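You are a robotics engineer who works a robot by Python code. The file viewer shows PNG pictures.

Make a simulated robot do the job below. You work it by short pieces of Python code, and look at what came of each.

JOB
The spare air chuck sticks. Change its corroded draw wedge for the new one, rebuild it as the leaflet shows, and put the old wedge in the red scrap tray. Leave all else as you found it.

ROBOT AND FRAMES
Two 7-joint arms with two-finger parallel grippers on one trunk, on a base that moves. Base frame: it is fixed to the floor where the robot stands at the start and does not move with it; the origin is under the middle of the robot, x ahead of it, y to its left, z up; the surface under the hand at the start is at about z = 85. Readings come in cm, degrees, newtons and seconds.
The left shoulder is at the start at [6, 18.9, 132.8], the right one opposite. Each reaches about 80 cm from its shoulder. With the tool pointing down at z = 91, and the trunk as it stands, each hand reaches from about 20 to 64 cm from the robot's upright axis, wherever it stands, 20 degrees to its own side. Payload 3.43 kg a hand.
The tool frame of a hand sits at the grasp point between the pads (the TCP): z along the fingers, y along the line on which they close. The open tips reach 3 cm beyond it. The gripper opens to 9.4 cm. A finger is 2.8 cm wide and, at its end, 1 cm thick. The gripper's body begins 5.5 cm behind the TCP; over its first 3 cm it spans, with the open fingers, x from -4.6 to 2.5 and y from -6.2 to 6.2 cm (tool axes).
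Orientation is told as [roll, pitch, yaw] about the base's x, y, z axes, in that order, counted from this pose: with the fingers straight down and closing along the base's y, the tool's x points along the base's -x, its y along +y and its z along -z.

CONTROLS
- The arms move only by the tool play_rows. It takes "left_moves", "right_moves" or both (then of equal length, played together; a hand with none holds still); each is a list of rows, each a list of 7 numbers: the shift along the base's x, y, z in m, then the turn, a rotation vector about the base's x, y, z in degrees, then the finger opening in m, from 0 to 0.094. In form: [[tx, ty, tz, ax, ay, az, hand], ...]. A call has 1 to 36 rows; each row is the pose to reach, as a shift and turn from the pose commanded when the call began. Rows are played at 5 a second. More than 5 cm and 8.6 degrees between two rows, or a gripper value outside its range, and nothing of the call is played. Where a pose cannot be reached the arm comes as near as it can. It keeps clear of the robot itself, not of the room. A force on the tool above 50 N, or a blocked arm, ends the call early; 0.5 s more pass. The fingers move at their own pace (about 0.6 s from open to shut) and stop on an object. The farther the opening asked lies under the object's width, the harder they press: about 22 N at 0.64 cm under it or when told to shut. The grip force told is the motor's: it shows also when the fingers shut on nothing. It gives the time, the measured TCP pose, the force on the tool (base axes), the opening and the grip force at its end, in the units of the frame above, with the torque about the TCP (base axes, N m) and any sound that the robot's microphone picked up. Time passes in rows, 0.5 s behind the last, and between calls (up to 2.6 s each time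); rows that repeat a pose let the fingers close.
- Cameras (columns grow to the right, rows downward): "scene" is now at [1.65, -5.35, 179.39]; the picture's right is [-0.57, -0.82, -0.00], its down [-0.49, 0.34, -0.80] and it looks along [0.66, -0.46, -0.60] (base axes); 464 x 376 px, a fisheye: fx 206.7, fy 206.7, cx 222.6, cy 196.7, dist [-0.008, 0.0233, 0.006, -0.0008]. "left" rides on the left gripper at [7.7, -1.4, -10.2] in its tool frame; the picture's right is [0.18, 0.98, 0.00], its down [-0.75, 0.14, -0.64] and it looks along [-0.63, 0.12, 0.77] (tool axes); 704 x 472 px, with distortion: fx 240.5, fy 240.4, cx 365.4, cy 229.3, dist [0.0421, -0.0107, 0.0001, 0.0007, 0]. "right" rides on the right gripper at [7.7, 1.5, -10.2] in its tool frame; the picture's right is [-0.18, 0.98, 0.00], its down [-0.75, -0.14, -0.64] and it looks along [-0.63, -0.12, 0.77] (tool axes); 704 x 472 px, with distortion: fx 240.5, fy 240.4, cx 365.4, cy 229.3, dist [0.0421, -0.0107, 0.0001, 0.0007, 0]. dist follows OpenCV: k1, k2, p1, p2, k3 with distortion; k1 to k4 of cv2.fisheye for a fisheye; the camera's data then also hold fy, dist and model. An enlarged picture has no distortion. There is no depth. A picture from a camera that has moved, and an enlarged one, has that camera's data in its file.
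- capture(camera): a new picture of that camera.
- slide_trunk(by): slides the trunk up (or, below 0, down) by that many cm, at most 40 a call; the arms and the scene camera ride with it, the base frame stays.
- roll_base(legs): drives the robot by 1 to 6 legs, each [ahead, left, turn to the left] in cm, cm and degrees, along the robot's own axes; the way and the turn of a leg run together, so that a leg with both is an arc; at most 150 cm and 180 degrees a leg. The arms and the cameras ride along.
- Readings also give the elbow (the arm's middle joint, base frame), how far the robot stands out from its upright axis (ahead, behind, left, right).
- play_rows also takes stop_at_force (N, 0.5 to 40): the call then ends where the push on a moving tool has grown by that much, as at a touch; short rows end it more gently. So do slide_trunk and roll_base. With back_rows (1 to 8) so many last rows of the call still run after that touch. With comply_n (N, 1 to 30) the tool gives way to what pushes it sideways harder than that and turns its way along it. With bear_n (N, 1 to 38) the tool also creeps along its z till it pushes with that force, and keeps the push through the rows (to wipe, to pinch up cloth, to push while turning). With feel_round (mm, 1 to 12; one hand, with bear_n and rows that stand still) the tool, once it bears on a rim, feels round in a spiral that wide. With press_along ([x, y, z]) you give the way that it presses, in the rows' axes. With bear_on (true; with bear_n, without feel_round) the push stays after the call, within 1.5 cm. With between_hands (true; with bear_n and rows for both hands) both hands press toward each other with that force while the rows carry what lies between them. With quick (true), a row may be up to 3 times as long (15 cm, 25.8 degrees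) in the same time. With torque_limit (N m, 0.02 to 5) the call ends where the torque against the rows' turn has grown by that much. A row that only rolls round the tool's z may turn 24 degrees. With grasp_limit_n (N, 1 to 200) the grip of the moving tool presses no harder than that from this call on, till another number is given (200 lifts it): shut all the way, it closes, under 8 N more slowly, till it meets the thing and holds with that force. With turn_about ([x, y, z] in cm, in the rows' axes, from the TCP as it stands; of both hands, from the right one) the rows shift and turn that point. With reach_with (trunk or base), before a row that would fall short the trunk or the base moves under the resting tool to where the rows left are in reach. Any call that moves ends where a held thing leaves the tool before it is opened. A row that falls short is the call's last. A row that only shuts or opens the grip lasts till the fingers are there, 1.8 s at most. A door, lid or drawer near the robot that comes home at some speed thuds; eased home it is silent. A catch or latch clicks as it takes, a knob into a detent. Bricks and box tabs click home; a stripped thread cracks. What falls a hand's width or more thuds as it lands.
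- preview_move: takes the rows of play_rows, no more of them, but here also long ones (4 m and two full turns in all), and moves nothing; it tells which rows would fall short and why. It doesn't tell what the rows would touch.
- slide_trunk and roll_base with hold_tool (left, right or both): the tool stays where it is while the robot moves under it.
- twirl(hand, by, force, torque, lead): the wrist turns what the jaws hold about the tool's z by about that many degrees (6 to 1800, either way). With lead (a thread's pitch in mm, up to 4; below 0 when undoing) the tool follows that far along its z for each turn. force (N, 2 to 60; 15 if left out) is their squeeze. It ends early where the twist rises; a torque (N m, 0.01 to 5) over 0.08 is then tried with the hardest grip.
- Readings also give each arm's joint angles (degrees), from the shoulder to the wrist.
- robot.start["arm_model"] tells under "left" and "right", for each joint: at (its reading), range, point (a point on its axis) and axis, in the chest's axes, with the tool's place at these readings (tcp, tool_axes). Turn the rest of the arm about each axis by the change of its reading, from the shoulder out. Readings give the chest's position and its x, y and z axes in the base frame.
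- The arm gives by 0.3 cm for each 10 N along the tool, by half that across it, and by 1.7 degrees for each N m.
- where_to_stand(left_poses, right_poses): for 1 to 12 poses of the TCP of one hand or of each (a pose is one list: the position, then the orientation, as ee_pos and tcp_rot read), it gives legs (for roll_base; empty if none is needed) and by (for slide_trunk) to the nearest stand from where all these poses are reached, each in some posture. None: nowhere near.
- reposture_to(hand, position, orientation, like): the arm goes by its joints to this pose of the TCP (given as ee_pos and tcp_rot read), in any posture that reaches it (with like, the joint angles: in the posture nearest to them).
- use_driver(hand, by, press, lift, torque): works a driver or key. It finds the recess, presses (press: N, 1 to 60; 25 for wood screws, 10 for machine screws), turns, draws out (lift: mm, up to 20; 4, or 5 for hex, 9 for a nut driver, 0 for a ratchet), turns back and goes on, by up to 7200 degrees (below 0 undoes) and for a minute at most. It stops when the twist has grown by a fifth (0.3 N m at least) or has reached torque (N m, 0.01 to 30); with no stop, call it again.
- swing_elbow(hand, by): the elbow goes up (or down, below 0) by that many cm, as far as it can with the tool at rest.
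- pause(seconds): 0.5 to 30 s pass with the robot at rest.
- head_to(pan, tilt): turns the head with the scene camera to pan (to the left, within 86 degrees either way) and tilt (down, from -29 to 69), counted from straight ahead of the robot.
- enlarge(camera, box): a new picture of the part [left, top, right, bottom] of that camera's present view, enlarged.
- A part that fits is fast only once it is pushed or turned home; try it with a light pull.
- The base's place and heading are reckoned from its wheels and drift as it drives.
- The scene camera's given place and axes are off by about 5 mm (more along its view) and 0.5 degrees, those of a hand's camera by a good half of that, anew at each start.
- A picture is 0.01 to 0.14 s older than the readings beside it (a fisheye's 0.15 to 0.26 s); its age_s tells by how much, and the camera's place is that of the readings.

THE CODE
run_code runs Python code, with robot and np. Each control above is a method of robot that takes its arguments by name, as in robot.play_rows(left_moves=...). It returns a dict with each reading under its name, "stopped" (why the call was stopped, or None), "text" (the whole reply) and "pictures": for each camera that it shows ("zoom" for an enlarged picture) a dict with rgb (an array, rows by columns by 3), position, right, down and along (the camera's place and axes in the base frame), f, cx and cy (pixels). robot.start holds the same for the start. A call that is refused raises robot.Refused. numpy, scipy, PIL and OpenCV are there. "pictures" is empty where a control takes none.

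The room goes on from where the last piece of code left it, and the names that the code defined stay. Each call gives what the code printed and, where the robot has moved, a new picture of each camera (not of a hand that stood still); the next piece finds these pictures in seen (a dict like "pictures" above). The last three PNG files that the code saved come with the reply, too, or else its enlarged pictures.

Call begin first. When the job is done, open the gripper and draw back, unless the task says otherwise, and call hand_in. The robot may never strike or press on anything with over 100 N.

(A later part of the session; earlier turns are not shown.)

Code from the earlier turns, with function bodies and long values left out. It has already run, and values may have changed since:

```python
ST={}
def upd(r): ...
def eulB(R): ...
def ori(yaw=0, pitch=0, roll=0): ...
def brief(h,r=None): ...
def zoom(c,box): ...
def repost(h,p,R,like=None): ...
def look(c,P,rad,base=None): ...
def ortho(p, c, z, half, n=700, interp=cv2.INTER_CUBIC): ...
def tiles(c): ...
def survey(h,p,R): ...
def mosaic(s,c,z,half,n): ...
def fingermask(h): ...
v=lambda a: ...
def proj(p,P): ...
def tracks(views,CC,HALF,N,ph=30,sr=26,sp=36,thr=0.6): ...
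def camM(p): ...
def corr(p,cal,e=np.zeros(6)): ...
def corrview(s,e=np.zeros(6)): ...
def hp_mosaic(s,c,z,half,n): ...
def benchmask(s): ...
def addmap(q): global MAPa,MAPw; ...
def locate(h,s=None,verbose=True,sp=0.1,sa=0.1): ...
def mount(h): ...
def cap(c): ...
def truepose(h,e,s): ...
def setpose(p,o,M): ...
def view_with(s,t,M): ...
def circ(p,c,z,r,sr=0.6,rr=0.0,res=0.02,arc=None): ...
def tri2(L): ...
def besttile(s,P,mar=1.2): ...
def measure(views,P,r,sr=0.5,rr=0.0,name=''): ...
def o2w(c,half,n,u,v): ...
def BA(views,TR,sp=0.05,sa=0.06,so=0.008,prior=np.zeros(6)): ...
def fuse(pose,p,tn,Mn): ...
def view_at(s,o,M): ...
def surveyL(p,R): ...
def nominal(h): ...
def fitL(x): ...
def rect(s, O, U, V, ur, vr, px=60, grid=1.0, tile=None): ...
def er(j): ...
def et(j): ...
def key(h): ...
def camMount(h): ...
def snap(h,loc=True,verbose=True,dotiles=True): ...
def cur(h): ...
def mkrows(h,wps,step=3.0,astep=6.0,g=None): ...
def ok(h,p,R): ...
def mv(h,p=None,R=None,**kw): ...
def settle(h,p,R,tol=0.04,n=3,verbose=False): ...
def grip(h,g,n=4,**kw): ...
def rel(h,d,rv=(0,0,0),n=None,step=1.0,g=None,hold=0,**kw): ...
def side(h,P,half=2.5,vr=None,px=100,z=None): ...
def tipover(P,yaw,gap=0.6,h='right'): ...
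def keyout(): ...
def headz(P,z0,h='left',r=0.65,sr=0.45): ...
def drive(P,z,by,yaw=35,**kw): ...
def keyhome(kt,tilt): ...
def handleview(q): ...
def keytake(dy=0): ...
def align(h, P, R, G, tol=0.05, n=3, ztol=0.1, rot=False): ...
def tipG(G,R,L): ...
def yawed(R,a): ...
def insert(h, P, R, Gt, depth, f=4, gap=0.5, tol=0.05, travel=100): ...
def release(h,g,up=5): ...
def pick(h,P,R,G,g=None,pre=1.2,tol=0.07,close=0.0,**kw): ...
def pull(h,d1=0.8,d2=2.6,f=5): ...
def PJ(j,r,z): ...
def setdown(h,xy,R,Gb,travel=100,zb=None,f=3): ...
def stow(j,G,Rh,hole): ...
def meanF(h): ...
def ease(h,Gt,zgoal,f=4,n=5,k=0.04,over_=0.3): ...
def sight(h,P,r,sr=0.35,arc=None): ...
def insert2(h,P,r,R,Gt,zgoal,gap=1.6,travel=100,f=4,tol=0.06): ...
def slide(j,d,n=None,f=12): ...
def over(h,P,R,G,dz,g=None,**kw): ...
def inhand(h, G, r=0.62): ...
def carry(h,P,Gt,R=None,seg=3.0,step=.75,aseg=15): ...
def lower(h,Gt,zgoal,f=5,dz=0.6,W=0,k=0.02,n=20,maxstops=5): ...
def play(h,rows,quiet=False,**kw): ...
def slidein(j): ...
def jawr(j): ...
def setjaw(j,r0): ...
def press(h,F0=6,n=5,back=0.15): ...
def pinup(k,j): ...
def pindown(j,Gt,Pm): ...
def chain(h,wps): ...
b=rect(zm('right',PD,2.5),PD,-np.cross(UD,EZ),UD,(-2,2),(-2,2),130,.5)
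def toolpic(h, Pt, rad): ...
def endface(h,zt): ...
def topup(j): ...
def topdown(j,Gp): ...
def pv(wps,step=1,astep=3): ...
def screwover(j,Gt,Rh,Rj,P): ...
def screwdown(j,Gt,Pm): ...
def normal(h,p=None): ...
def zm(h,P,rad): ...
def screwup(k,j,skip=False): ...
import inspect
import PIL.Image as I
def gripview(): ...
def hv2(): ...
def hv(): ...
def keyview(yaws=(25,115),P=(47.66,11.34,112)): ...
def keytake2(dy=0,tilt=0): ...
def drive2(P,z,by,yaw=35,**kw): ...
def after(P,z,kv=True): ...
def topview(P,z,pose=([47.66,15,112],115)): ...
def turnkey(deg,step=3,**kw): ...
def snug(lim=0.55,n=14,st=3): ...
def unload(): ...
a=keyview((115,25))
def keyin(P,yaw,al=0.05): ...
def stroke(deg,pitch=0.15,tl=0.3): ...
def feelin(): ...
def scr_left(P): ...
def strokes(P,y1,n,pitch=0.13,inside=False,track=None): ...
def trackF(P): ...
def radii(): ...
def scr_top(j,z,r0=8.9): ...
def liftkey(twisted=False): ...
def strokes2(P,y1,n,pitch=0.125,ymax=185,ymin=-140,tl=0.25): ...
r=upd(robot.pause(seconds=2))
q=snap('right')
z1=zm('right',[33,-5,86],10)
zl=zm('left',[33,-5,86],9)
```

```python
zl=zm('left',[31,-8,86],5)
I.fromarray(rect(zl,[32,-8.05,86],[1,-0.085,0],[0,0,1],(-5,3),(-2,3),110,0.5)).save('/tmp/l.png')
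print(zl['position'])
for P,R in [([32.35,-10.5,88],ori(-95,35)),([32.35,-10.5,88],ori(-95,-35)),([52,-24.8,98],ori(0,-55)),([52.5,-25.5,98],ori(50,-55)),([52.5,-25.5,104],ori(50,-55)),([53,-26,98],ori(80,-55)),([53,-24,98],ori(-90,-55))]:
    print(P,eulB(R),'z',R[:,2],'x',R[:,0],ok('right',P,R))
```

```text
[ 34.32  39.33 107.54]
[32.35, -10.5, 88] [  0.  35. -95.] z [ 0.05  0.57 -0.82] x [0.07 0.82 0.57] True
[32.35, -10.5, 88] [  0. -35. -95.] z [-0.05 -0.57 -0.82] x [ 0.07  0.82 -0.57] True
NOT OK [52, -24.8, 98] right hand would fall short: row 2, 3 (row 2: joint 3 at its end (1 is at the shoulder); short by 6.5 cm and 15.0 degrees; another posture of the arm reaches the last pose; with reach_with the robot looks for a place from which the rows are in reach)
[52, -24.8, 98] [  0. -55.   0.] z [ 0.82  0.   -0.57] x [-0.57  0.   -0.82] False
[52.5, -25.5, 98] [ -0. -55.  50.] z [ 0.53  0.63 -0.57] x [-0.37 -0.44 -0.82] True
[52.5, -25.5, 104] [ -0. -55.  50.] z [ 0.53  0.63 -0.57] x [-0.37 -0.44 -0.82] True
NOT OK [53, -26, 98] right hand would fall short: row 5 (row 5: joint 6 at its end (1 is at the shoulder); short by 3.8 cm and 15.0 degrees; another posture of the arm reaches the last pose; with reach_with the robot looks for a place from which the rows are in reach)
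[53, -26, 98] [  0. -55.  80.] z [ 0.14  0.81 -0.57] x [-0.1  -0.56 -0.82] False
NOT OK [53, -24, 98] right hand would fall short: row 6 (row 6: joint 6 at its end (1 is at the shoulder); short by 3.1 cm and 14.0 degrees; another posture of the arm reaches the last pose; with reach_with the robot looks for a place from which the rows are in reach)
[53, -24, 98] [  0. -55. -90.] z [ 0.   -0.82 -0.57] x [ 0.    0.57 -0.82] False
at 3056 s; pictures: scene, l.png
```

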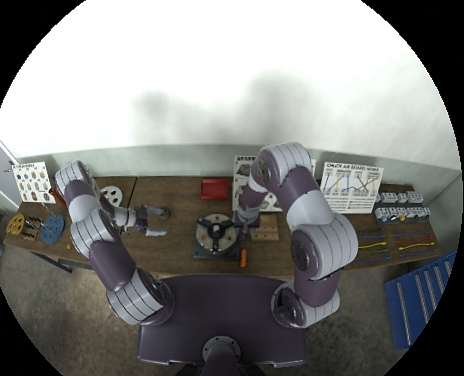

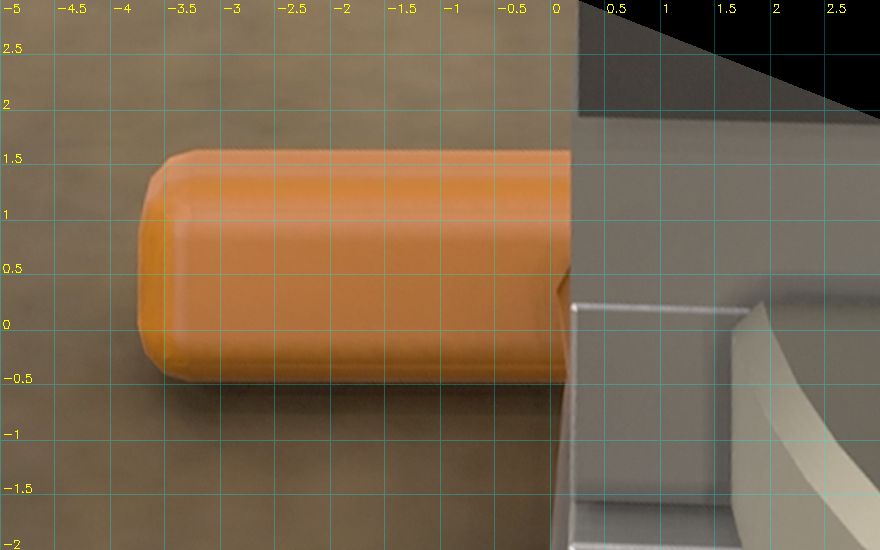

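```python
RK=ori(-95.2,35); GK=np.array([-0.6,0,1.9]); HK=np.array([32.3,-9.23,86.33])
mv('right',[35,-12,104],ori(-45,10),astep=6,quiet=True,g=0.094)
mv('right',HK-RK@GK+[0,0,10],RK,astep=6,quiet=True)
print(ST['right_joint angles'])
mv('right',HK-RK@GK+[0,0,5],RK,step=1.5,quiet=True)
q=snap('right'); print(ST['right_joint angles'],q['full']['position'])
sd=np.array([np.sin(np.radians(5.2)),np.cos(np.radians(5.2)),0]); hd=np.array([sd[1],-sd[0],0])
z1=zm('right',HK+sd*4,8)
I.fromarray(rect(z1,HK,hd,sd,(-6.5,6.5),(-3,12),60,1)).save('/tmp/top.png')
```

```text
[6.4, 27.6, 79.4, 72.1, 87.2, 34.7, 2.0]
locate n 29 e [ 0.03  0.04 -0.   -0.   -0.02  0.05] sd [0.02 0.02 0.01 0.04 0.04 0.02] res 0.007
right true [32.31 -9.76 93.17] [  0.08  35.02 -94.86] read [32.2  -9.93 93.08]
[6.5, 40.5, 80.3, 60.1, 90.0, 35.1, -1.9] [ 33.55  -9.63 105.43]
at 3061 s; pictures: scene, right, top.png
```

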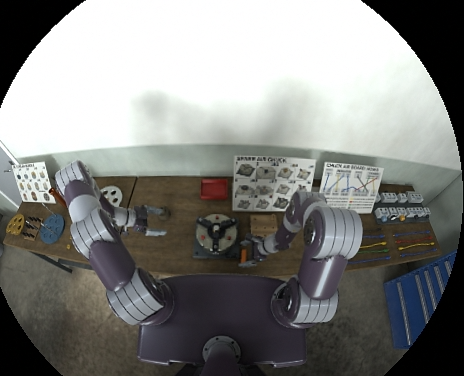

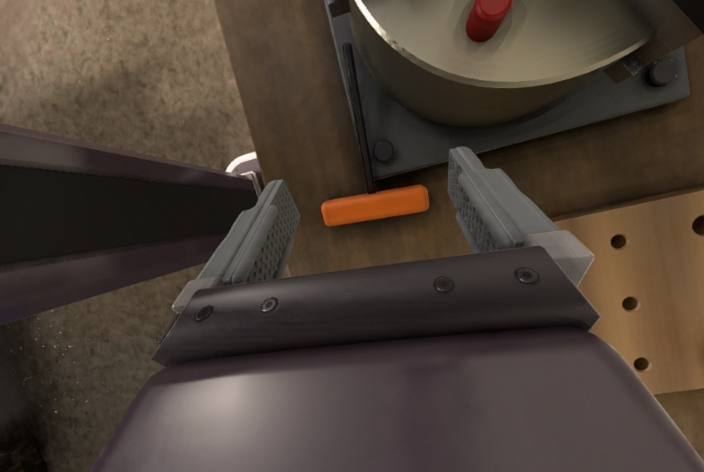

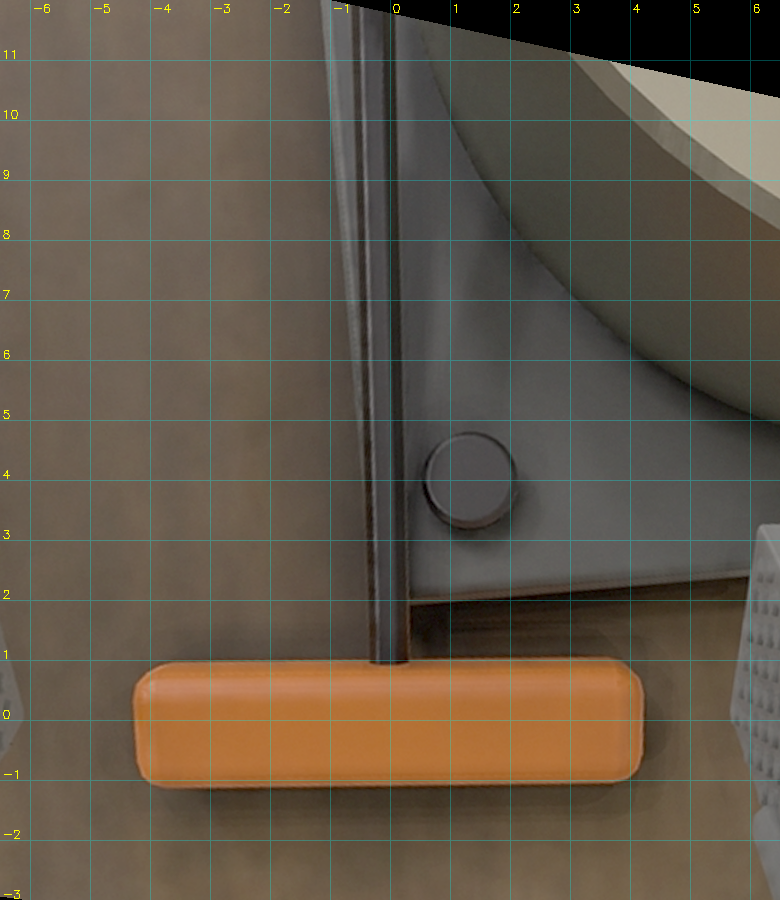

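```python
RK=ori(-94.6,35); HK=np.array([32.28,-9.26,86.33])
over('right',HK,RK,GK,2.6,step=1)
align('right',HK+[0,0,2.6],RK,GK,tol=0.08,ztol=.2,rot=True)
r=rel('right',[0,0,-2.3],step=.4,stop_at_force=4)
if not r.get('stopped'):
    q=snap('right'); p,R=q['tcp']; d=HK-(p+R@GK); print('off',d)
    r=rel('right',d,step=.15,stop_at_force=3)
q=snap('right'); p,R=q['tcp']; print('handle in tool',R.T@(HK-p))
I.fromarray(zm('right',HK,7)['rgb']).save('/tmp/h.png')
zl=zm('left',[31,-8,86],5)
I.fromarray(rect(zl,[32,-8.05,86],[1,-0.085,0],[0,0,1],(-6,2),(-2,4),100,0.5)).save('/tmp/l.png')
```

```text
off [ 0.1  -0.03 -0.1 ] [0.01 0.07 0.37]
  off [ 0.08  0.03 -0.01] [ 0.06 -0.02 -0.18]
right p=[32.18 -9.84 88.38] e=[  0.   35.1 -94.5] F=[ 0.41 -0.82  0.6 ] M=[0.   0.   0.01] w=9.4 gf=0.2 | right joints allow a turn about the tool's z of: [200.0, -180.0]
locate n 18 e [-0.02 -0.    0.01 -0.03 -0.    0.01] sd [0.02 0.02 0.01 0.05 0.05 0.03] res 0.009
right true [32.21 -9.85 88.47] [  0.03  35.01 -94.45] read [32.18 -9.84 88.38]
off [ 0.02 -0.01 -0.24]
right p=[32.26 -9.93 88.31] e=[  0.   35.1 -94.5] F=[-0.46  0.61  1.  ] M=[-0.    0.01  0.01] w=9.4 gf=0.0 | right joints allow a turn about the tool's z of: [200.0, -180.0]
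locate n 17 e [-0.09  0.05 -0.01 -0.03  0.    0.  ] sd [0.02 0.02 0.01 0.05 0.05 0.03] res 0.008
right true [32.21 -9.87 88.28] [  0.    35.   -94.44] read [32.26 -9.93 88.31]
handle in tool [-0.62  0.02  1.95]
at 3065 s; pictures: scene, right, h.png, l.png
```

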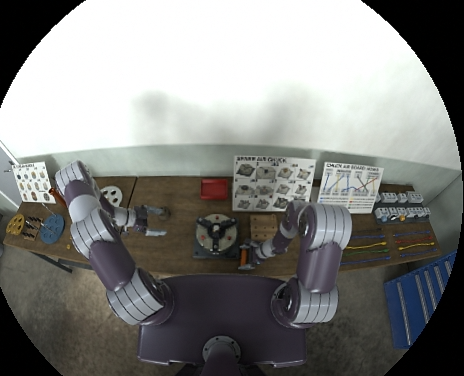

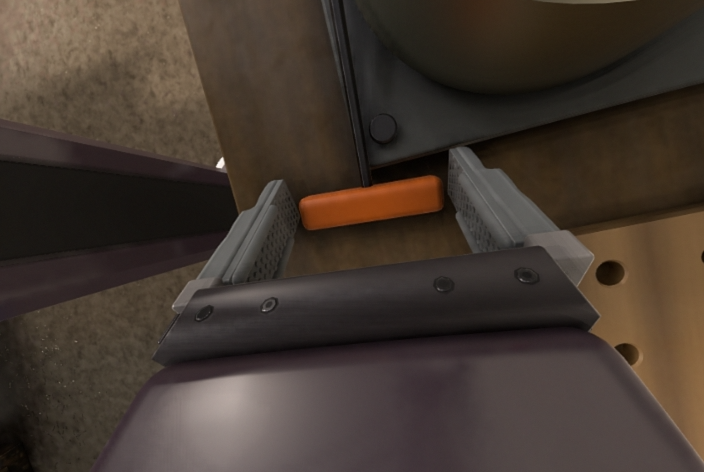

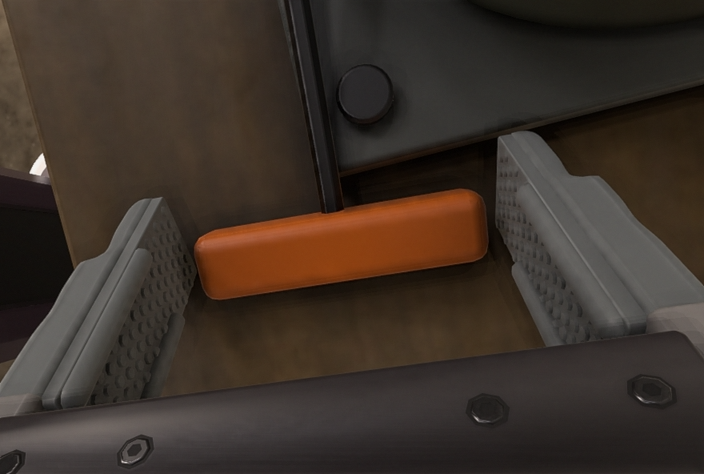

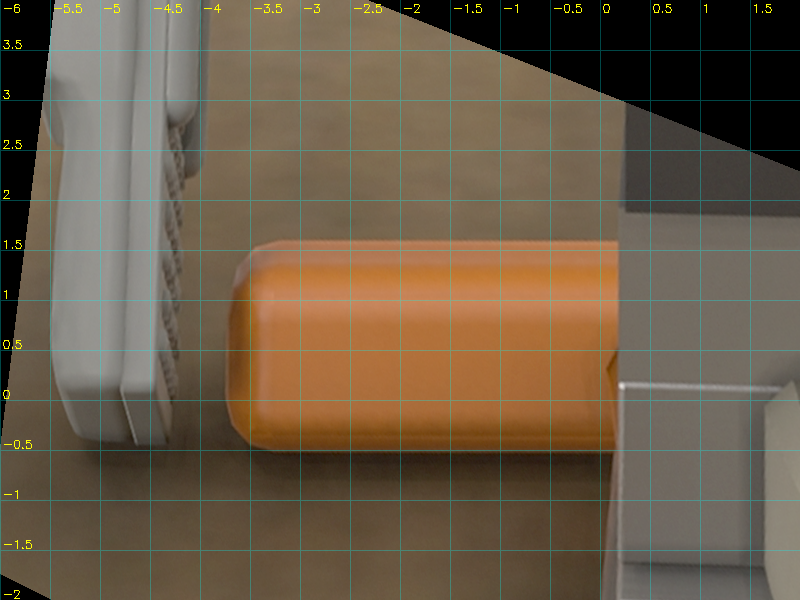

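```python
def ev():
    z=zoom('right',[240,20,500,260]); im=z['rgb']
    return np.array(I.fromarray(im).resize((400,int(400*im.shape[0]/im.shape[1]))))
r=rel('right',[0,0,-0.15],step=.15,stop_at_force=2)
grip('right',0.0,5); ims=[ev()]
rel('right',[0,0,0.8],step=.3,quiet=True); ims.append(ev())
rel('right',[0,-1,0.7],step=.3); ims.append(ev())
I.fromarray(np.hstack(ims)).save('/tmp/h.png')
```

```text
right p=[32.26 -9.98 88.33] e=[  0.1  34.9 -94.6] F=[0.12 0.34 0.3 ] M=[0.01 0.03 0.01] w=9.4 gf=0.1 STOP=stopped in row 1 (right hand): the force on the tool changed by as much as was asked; the commanded pose now lies on the row's line, as far along as the tool got | right joints allow a turn about the tool's z of: [200.0, -180.0] | stopped in row 1 (right hand): the force on the tool changed by as much as was asked; the commanded pose now lies on the row's line, as far along as the tool got
right p=[32.29 -9.95 88.31] e=[ -0.1  35.1 -94.5] F=[-0.19 -0.46  0.2 ] M=[ 0.03 -0.08 -0.02] w=8.3 gf=21.8 | left_mean force: [-0.17, -0.21, -0.14] | right_mean force: [-0.08, 0.06, 0.23] | right joints allow a turn about the tool's z of: [200.0, -180.0]
right p=[ 32.08 -11.03  89.86] e=[ -0.1  35.2 -94.7] F=[ 0.12  0.34 -1.2 ] M=[-0.02  0.03  0.03] w=8.3 gf=21.4 | right joints allow a turn about the tool's z of: [200.0, -180.0]
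at 3070 s; pictures: scene, right, h.png
```

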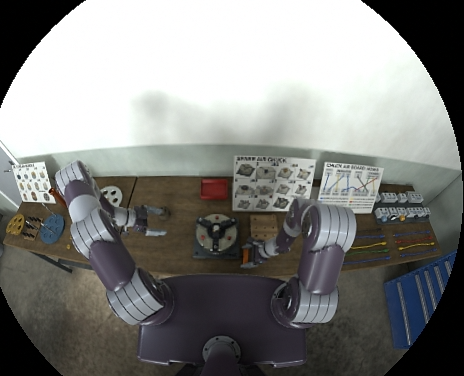

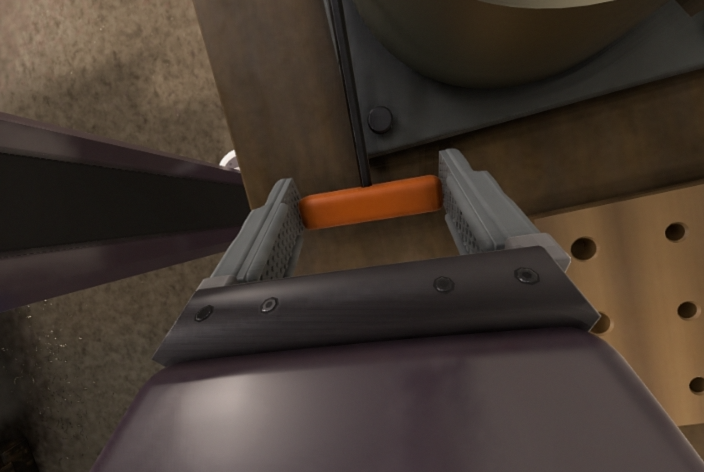

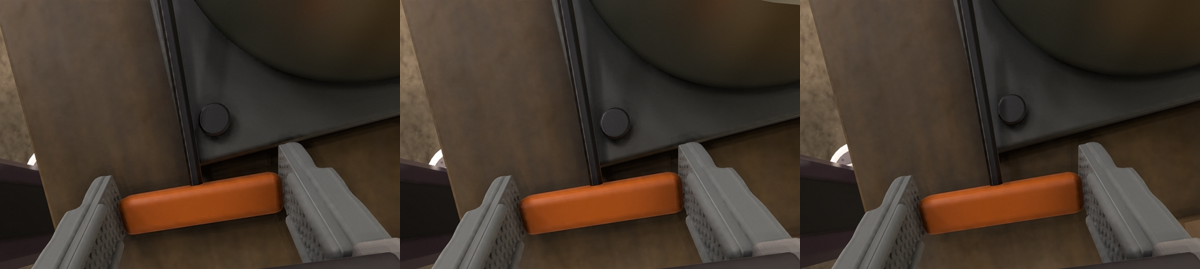

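```python
GK=np.array([-0.62,0,1.93])
ims=[]
def leg(P,R=None,step=1.2,astep=4):
    R=cur('right')[1] if R is None else R
    mv('right',np.array(P)-R@GK,R,step=step,astep=astep,quiet=True); ims.append(ev()); print(P,ST['right_joint angles'],ST['right_grip_width'])
leg([32.6,-17,88.2]); leg([34,-26,89]); leg([40,-36,89.5])
I.fromarray(np.hstack(ims)).save('/tmp/h.png')
```

```text
[32.6, -17, 88.2] [22.6, 53.6, 69.9, 56.3, 71.7, 35.2, 0.5] 8.3
[34, -26, 89] [35.9, 59.7, 56.7, 56.4, 50.8, 39.3, 10.0] 8.3
[40, -36, 89.5] [42.2, 75.9, 32.6, 45.7, 34.1, 54.2, 25.2] 8.3
at 3076 s; pictures: scene, right, h.png
```

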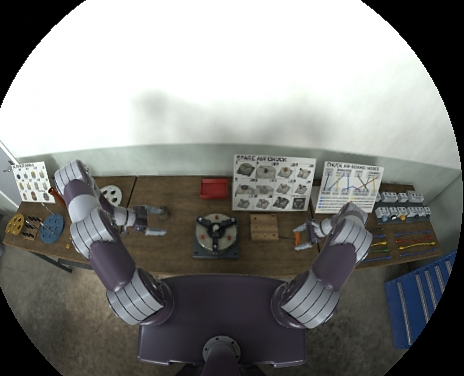

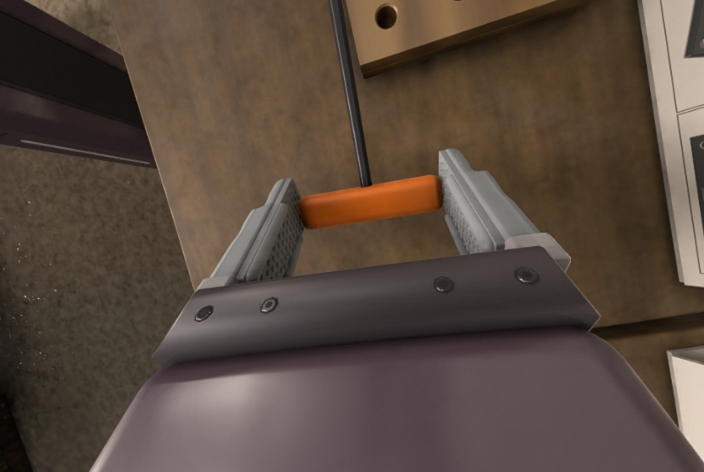

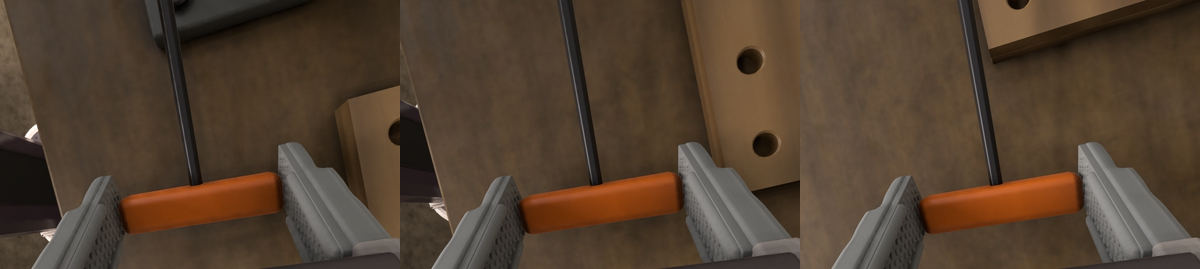

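```python
ims=[]
leg([45,-37,95],ori(-94.6,0)); leg([46,-36,95],ori(-20,0),astep=6); leg([47,-35,95],ori(45,0),astep=6)
I.fromarray(np.hstack(ims)).save('/tmp/h.png')
for P,R in [([50,-30,102],ori(45,-55)),([53.1,-24.8,102],ori(45,-55)),([53.1,-24.8,96.8],ori(45,-55))]:
    print(ok('right',np.array(P)-R@GK,R))
```

```text
[45, -37, 95] [24.4, 54.2, 37.5, 64.5, -0.2, 23.6, 70.2] 8.3
[46, -36, 95] [23.6, 54.5, 37.3, 64.9, 0.5, 23.1, -3.9] 8.3
[47, -35, 95] [22.5, 56.1, 35.5, 63.1, -0.2, 25.4, -67.2] 8.3
True
True
True
at 3084 s; pictures: scene, right, h.png
```

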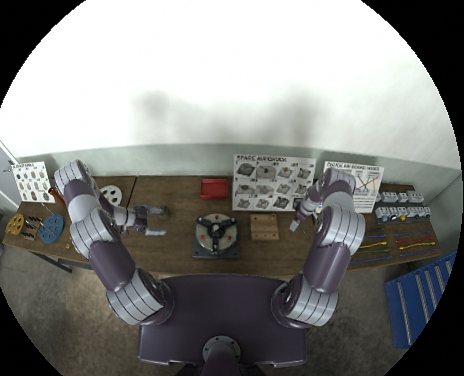

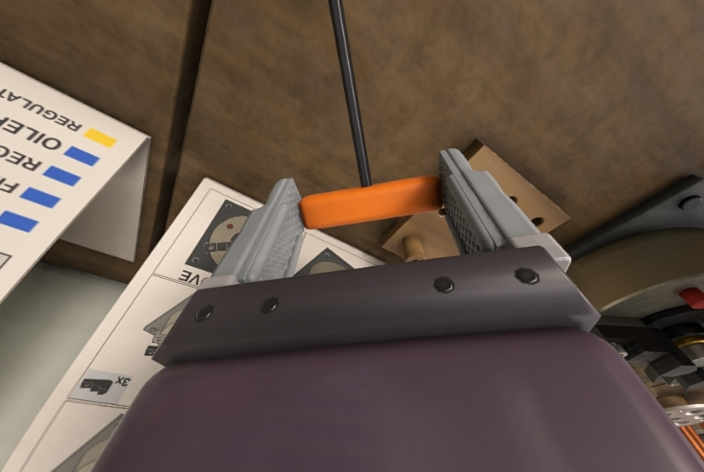

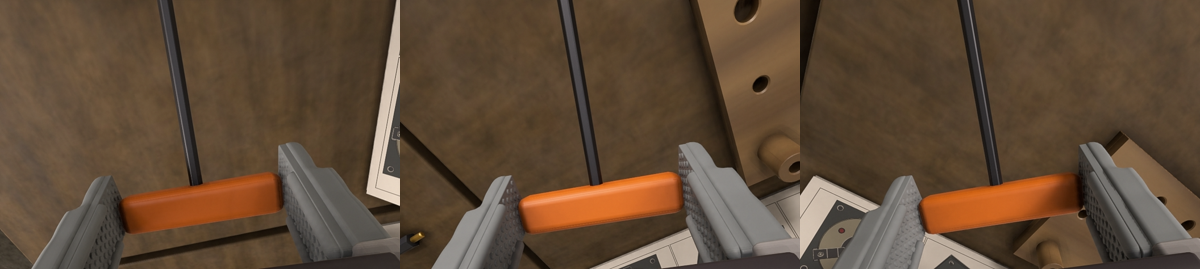

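```python
ims=[]
leg([48,-34,98.5],ori(45,-25)); leg([50,-31,101],ori(45,-55)); 
mv('left',[47,28,107],ori(-70,-50),quiet=True)
leg([51.5,-28,102],ori(45,-55))
q=snap('right'); ql=snap('left')
p,R=q['tcp']; H=p+R@GK; print('handle',H, q['full']['position'])
a=side('left',H,5,(88,105),50); b=side('right',H,5,(88,105),50)
I.fromarray(np.hstack([a,b])).save('/tmp/sd.png')
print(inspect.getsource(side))
```

```text
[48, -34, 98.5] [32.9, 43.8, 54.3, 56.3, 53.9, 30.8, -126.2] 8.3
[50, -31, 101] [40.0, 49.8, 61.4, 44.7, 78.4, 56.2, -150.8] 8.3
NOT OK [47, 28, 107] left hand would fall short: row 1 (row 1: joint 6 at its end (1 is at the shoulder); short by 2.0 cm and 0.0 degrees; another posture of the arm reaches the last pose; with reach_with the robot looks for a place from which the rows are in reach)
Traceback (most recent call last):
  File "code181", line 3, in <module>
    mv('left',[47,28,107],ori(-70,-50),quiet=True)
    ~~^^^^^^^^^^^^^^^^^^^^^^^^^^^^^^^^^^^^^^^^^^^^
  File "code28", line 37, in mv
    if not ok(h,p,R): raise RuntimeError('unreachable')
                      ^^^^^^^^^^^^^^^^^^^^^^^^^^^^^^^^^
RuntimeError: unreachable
at 3088 s; pictures: scene, right, 8011_zoom.png, 8014_zoom.png
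```

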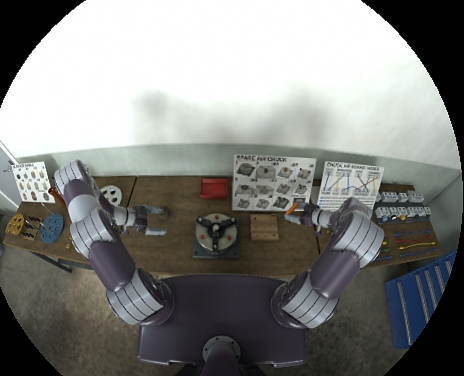

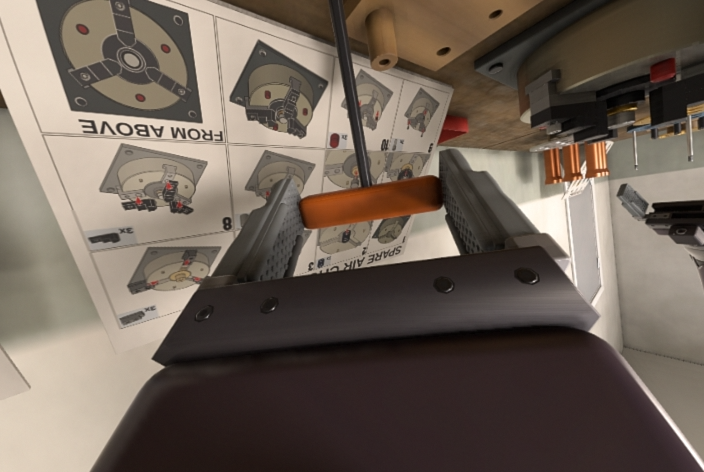

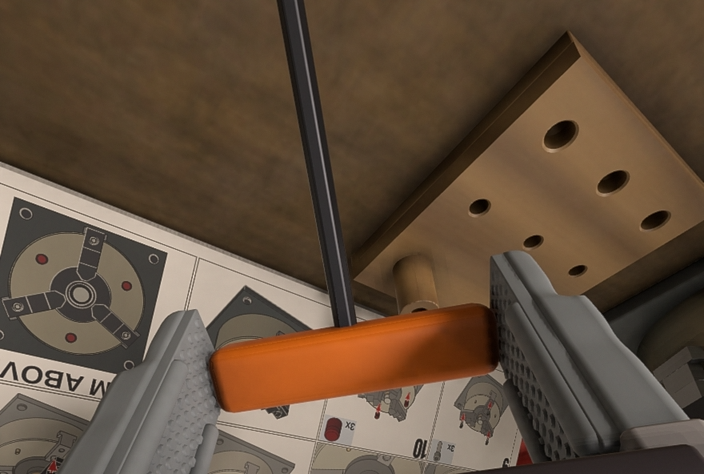

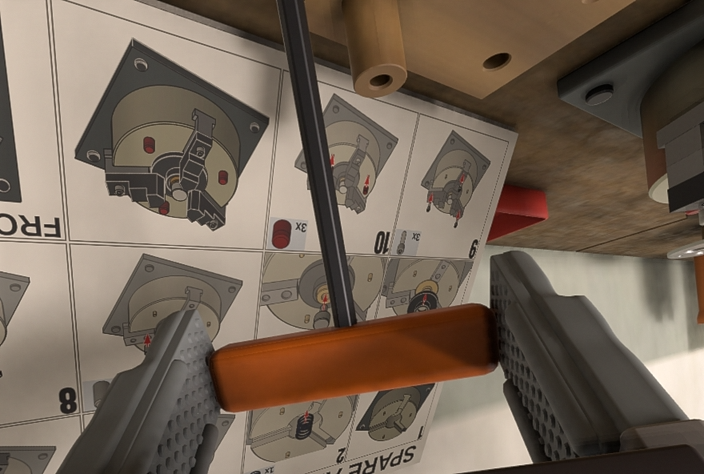

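```python
for P,R in [([47,26,106],ori(-70,-42)),([46,26,105],ori(-65,-42)),([45,26,106],ori(-65,-45)),([44,28,107],ori(-65,-48))]:
    if ok('left',P,R): mv('left',P,R,quiet=True); print('left at',P); break
ims=[]
leg([53.1,-24.8,102.3],ori(45,-55))
q=snap('right'); ql=snap('left')
p,R=q['tcp']; H=p+R@GK; print('handle',H, q['full']['position'],ST['right_joint angles'])
SL=np.array([53.095,-24.8,89.93])
a=side('left',SL+[0,0,5],3,(87,104),55); b=side('right',SL+[0,0,7],3,(87,104),55)
I.fromarray(np.hstack([a,b])).save('/tmp/sd.png')
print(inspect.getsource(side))
```

```text
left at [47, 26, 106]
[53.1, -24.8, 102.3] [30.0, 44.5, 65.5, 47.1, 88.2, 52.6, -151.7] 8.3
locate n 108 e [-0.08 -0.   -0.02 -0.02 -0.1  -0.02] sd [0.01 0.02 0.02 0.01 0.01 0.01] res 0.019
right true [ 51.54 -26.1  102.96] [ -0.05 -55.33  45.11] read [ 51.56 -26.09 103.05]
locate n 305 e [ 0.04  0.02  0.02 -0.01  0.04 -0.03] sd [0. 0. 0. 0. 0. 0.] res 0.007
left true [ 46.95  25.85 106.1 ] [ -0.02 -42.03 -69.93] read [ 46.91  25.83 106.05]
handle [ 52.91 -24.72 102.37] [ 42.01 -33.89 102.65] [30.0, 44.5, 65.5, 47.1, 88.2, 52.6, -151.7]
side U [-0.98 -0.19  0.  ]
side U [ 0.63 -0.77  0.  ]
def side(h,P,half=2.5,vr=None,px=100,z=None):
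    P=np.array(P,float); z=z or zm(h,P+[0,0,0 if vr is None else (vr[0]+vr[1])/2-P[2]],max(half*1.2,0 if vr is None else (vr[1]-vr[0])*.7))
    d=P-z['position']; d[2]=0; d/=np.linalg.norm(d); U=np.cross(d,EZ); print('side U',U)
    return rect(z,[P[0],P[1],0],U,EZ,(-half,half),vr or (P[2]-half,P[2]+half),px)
at 3091 s; pictures: scene, right, left, sd.png
```

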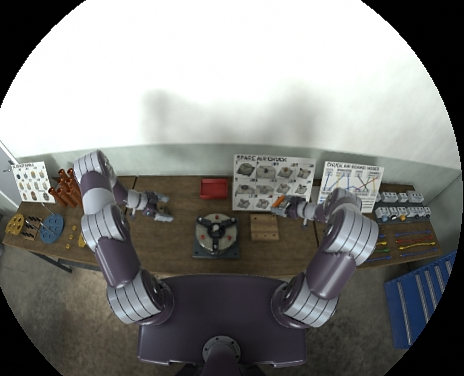

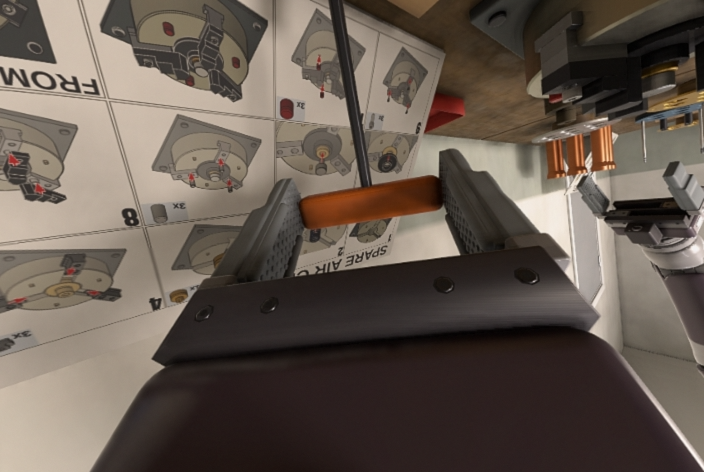

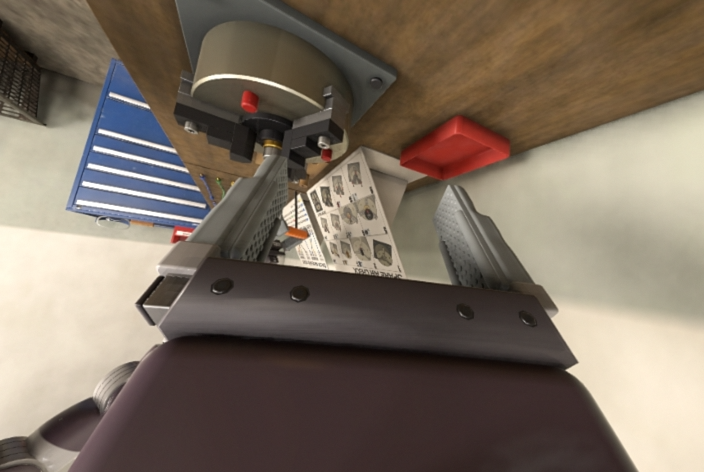

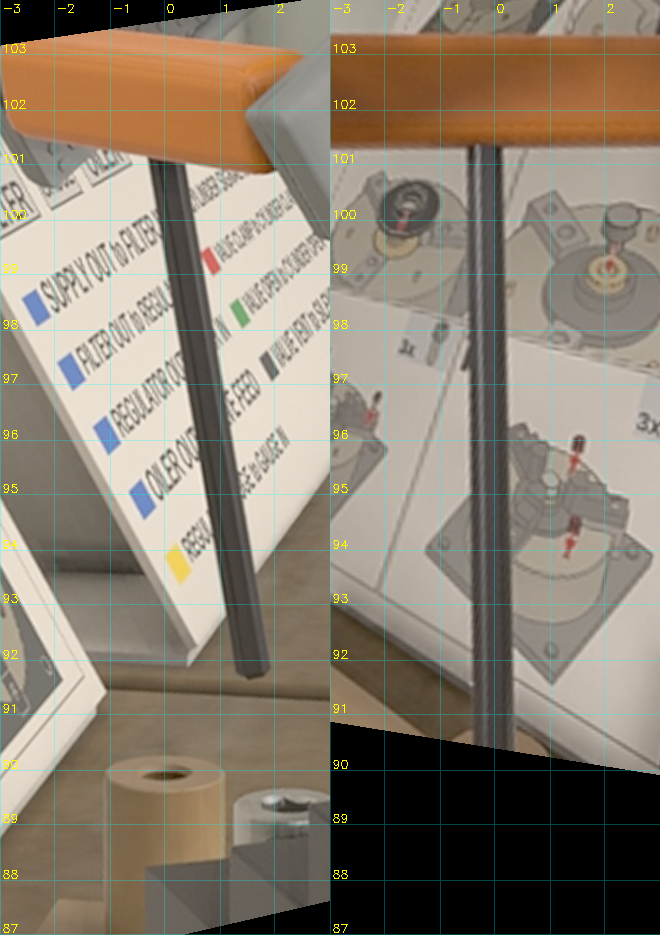

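```python
def prev(h,wps):
    rows=mkrows(h,wps,3,8)[:36]
    return robot.preview_move(**{h+'_moves':[[float(x) for x in q] for q in rows]})['text']
for yaw in (45,35,25,15):
    R=ori(yaw,-66.4)
    print(yaw,prev('right',[(np.array([53.1,-24.8,102.3])-R@GK,R),(np.array([53.1,-24.8,96.8])-R@GK,R)]))
print(robot.start['arm_model']['right'])
```

```text
45 right hand would fall short: row 1, 2, 3, 4 (row 1: joint 6 at its end (1 is at the shoulder); short by 0.1 cm and 3.0 degrees; another posture of the arm reaches the last pose; with reach_with the robot looks for a place from which the rows are in reach)
35 right hand would fall short: row 2, 3, 4 (row 2: joint 3, 6 at its end (1 is at the shoulder); short by 0.2 cm and 4.0 degrees; another posture of the arm reaches the last pose; with reach_with the robot looks for a place from which the rows are in reach)
25 every row is in reach
15 every row is in reach
{'at': [41.45, 17.25, 22.89, 116.66, -0.01, 23.17, -41.45], 'range': [[-129.0, 129.0], [-18.0, 155.0], [-26.0, 95.0], [2.0, 147.0], [-164.0, 164.0], [-115.0, 55.0], [-172.0, 172.0]], 'point': [[5.83, -18.73, -9.93], [5.82, -18.72, 0.07], [9.33, -21.82, 15.24], [18.97, -30.33, 25.17], [23.92, -34.71, 18.59], [29.38, -39.53, 1.7], [29.39, -39.54, -5.3]], 'axis': [[0.0014, -0.0012, -1.0], [0.662, 0.7495, 0.0], [0.662, 0.7495, 0.0], [0.662, 0.7495, 0.0], [0.2965, -0.2619, -0.9184], [0.662, 0.7495, -0.0001], [0.0017, -0.0016, -1.0]], 'slides': [False, False, False, False, False, False, False], 'tcp': [29.41, -39.56, -18.8], 'tool_axes': [[-1.0, 0.0, -0.0017], [0.0, 1.0, -0.0016], [0.0017, -0.0016, -1.0]]}
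at 3091 s; pictures: scene
```

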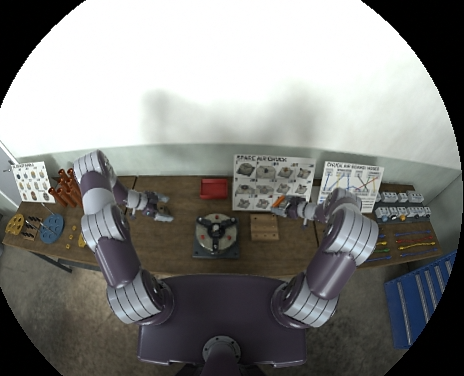

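```python
ims=[]
leg([53.1,-24.8,102.6],ori(30,-58),astep=3); leg([53.1,-24.8,102.6],ori(20,-66.4),astep=3)
def look2():
    q=snap('right',verbose=False); ql=snap('left',verbose=False)
    p,R=q['tcp']; H=p+R@GK; print('handle',H,eulB(R),ST['right_joint angles'],ST['chest position'])
    a=side('left',SL+[0,0,5],2.5,(88,104),60); b=side('right',SL+[0,0,7],2.5,(88,104),60)
    I.fromarray(np.hstack([a,b])).save('/tmp/sd.png')
look2()
```

```text
[53.1, -24.8, 102.6] [27.5, 35.0, 79.4, 46.9, 110.3, 49.4, -159.4] 8.3
[53.1, -24.8, 102.6] [25.7, 32.3, 94.8, 35.7, 127.1, 55.1, -165.0] 8.3
handle [ 53.15 -24.93 102.44] [  0.78 -66.32  19.03] [25.7, 32.3, 94.8, 35.7, 127.1, 55.1, -165.0] [7.94, -39.25, 134.68]
side U [-0.98 -0.19  0.  ]
side U [ 0.26 -0.96  0.  ]
at 3094 s; pictures: scene, right, sd.png
```

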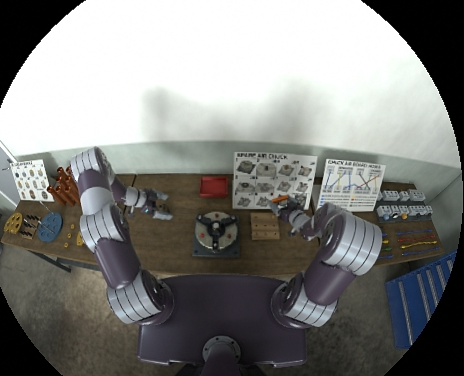

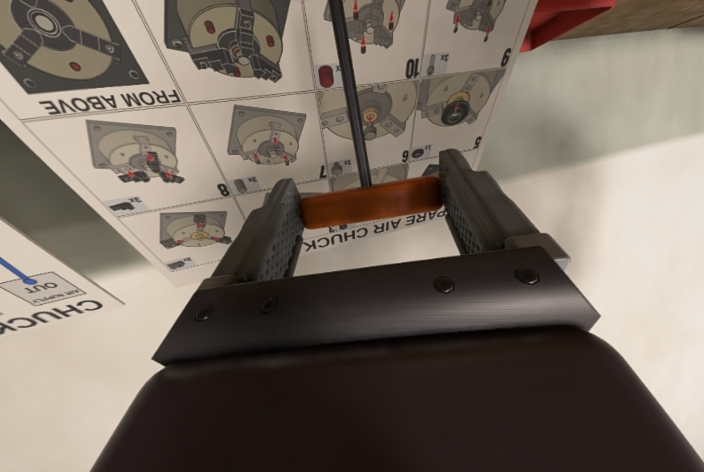

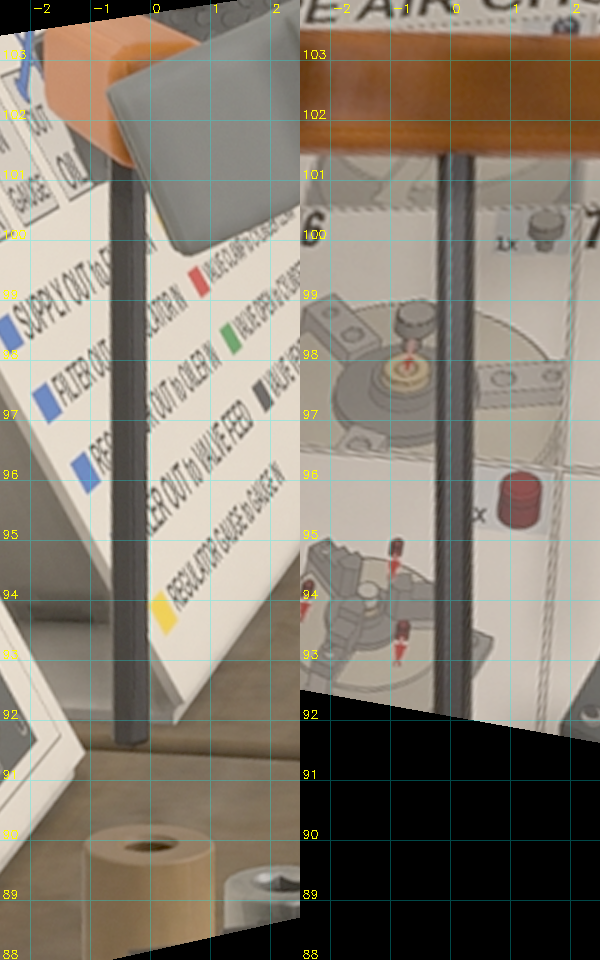

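```python
r=upd(robot.slide_trunk(by=-8,hold_tool='both')); brief('right',r); brief('left')
print(ST['right_joint angles'],ST['left_joint angles'])
R=ori(20,-66.4)
mv('right',np.array([52.85,-24.95,101.7])-R@GK,R,step=.5,astep=2,quiet=True)
look2()
```

```text
right p=[ 51.18 -25.41 102.8 ] e=[  0.1 -66.2  19.8] F=[ 0.41 -0.41 -1.5 ] M=[-0.02  0.    0.02] w=8.3 gf=22.3
left p=[ 46.74  25.76 106.04] e=[  0. -42. -70.] F=[-0.48 -0.95 -0.1 ] M=[-0.01  0.04  0.02] w=9.4 gf=0.0
[25.8, 9.8, 95.3, 53.3, 124.5, 52.5, -160.6] [28.7, 50.5, -0.9, 105.8, 58.8, 50.6, -148.0]
handle [ 52.81 -25.23 101.73] [ -0.08 -66.41  19.98] [26.4, 13.8, 93.8, 52.9, 125.1, 53.9, -162.6] [8.03, -39.21, 127.25]
side U [-0.98 -0.19  0.  ]
side U [ 0.28 -0.96  0.  ]
at 3097 s; pictures: scene, right, sd.png
```

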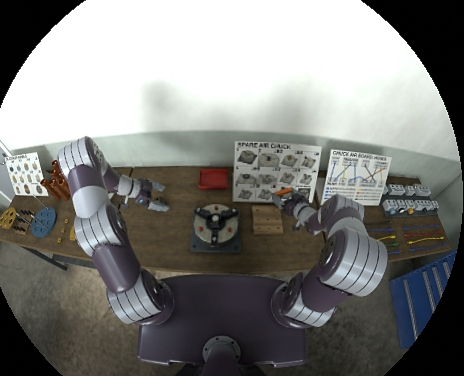

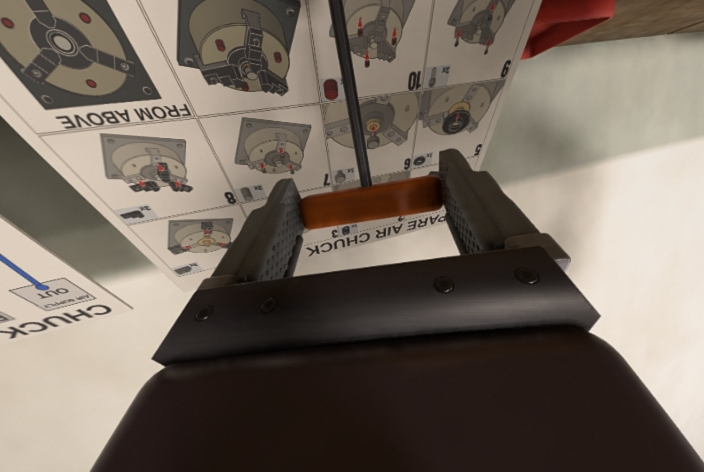

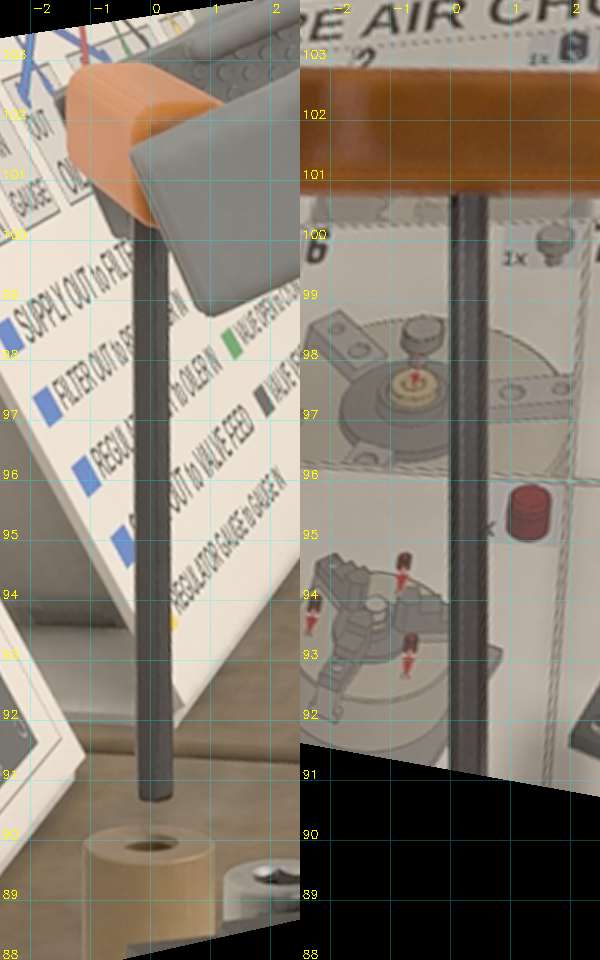

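```python
rel('right',[0.04,0.31,-0.2],step=.3,quiet=True)
look2()
I.fromarray(zoom('scene',[265,185,300,220])['rgb']).save('/tmp/sc.png')
```

```text
handle [ 52.86 -24.96 101.46] [ -0.19 -66.46  20.13] [26.0, 16.1, 92.3, 53.5, 126.4, 54.6, -164.0] [7.99, -39.25, 127.62]
side U [-0.98 -0.19  0.  ]
side U [ 0.26 -0.96  0.  ]
at 3098 s; pictures: scene, sd.png, sc.png
```

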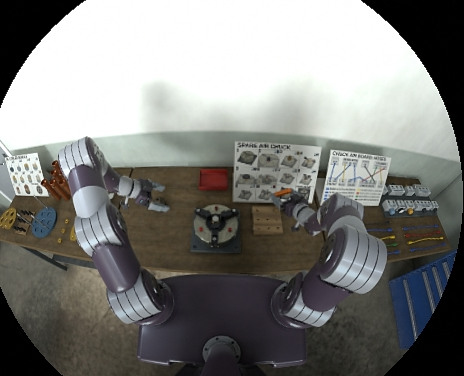

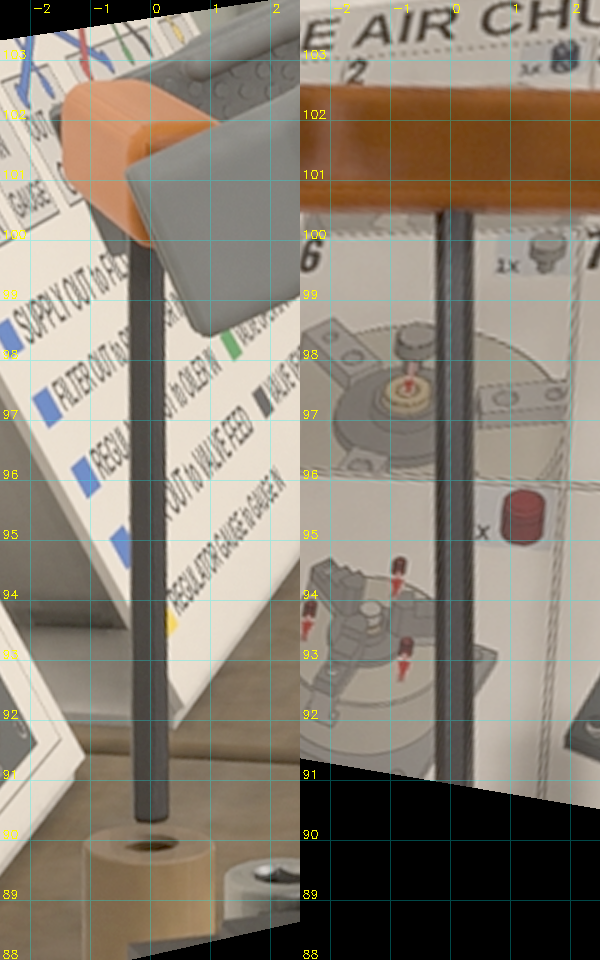

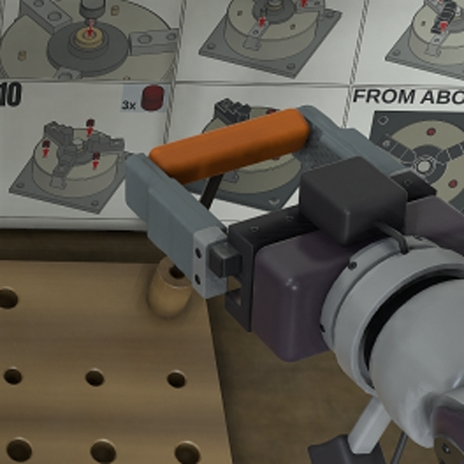

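```python
r=upd(robot.slide_trunk(by=-1.5,stop_at_force=3)); brief('right',r); print(meanF('right'))
if not r.get('stopped'):
    r=upd(robot.slide_trunk(by=-2.8,stop_at_force=3)); brief('right',r); print(meanF('right'))
look2()
```

```text
right p=[ 50.91 -25.56 101.13] e=[  0.4 -66.8  19.7] F=[-0.17 -0.56 -0.1 ] M=[-0.    0.05 -0.02] w=8.3 gf=21.7 STOP=the force on the tool changed by as much as was asked; the commanded pose is now the measured one | stopped: the force on the tool changed by as much as was asked; the commanded pose is now the measured one
[ 0.08 -0.15 -0.46]
handle [ 52.91 -24.94 100.88] [  0.18 -66.84  19.73] [26.1, 16.3, 91.4, 54.6, 126.7, 55.3, -164.5] [8.01, -39.19, 126.96]
side U [-0.98 -0.19  0.  ]
side U [ 0.26 -0.97  0.  ]
at 3100 s; pictures: scene, right, left, sd.png
```

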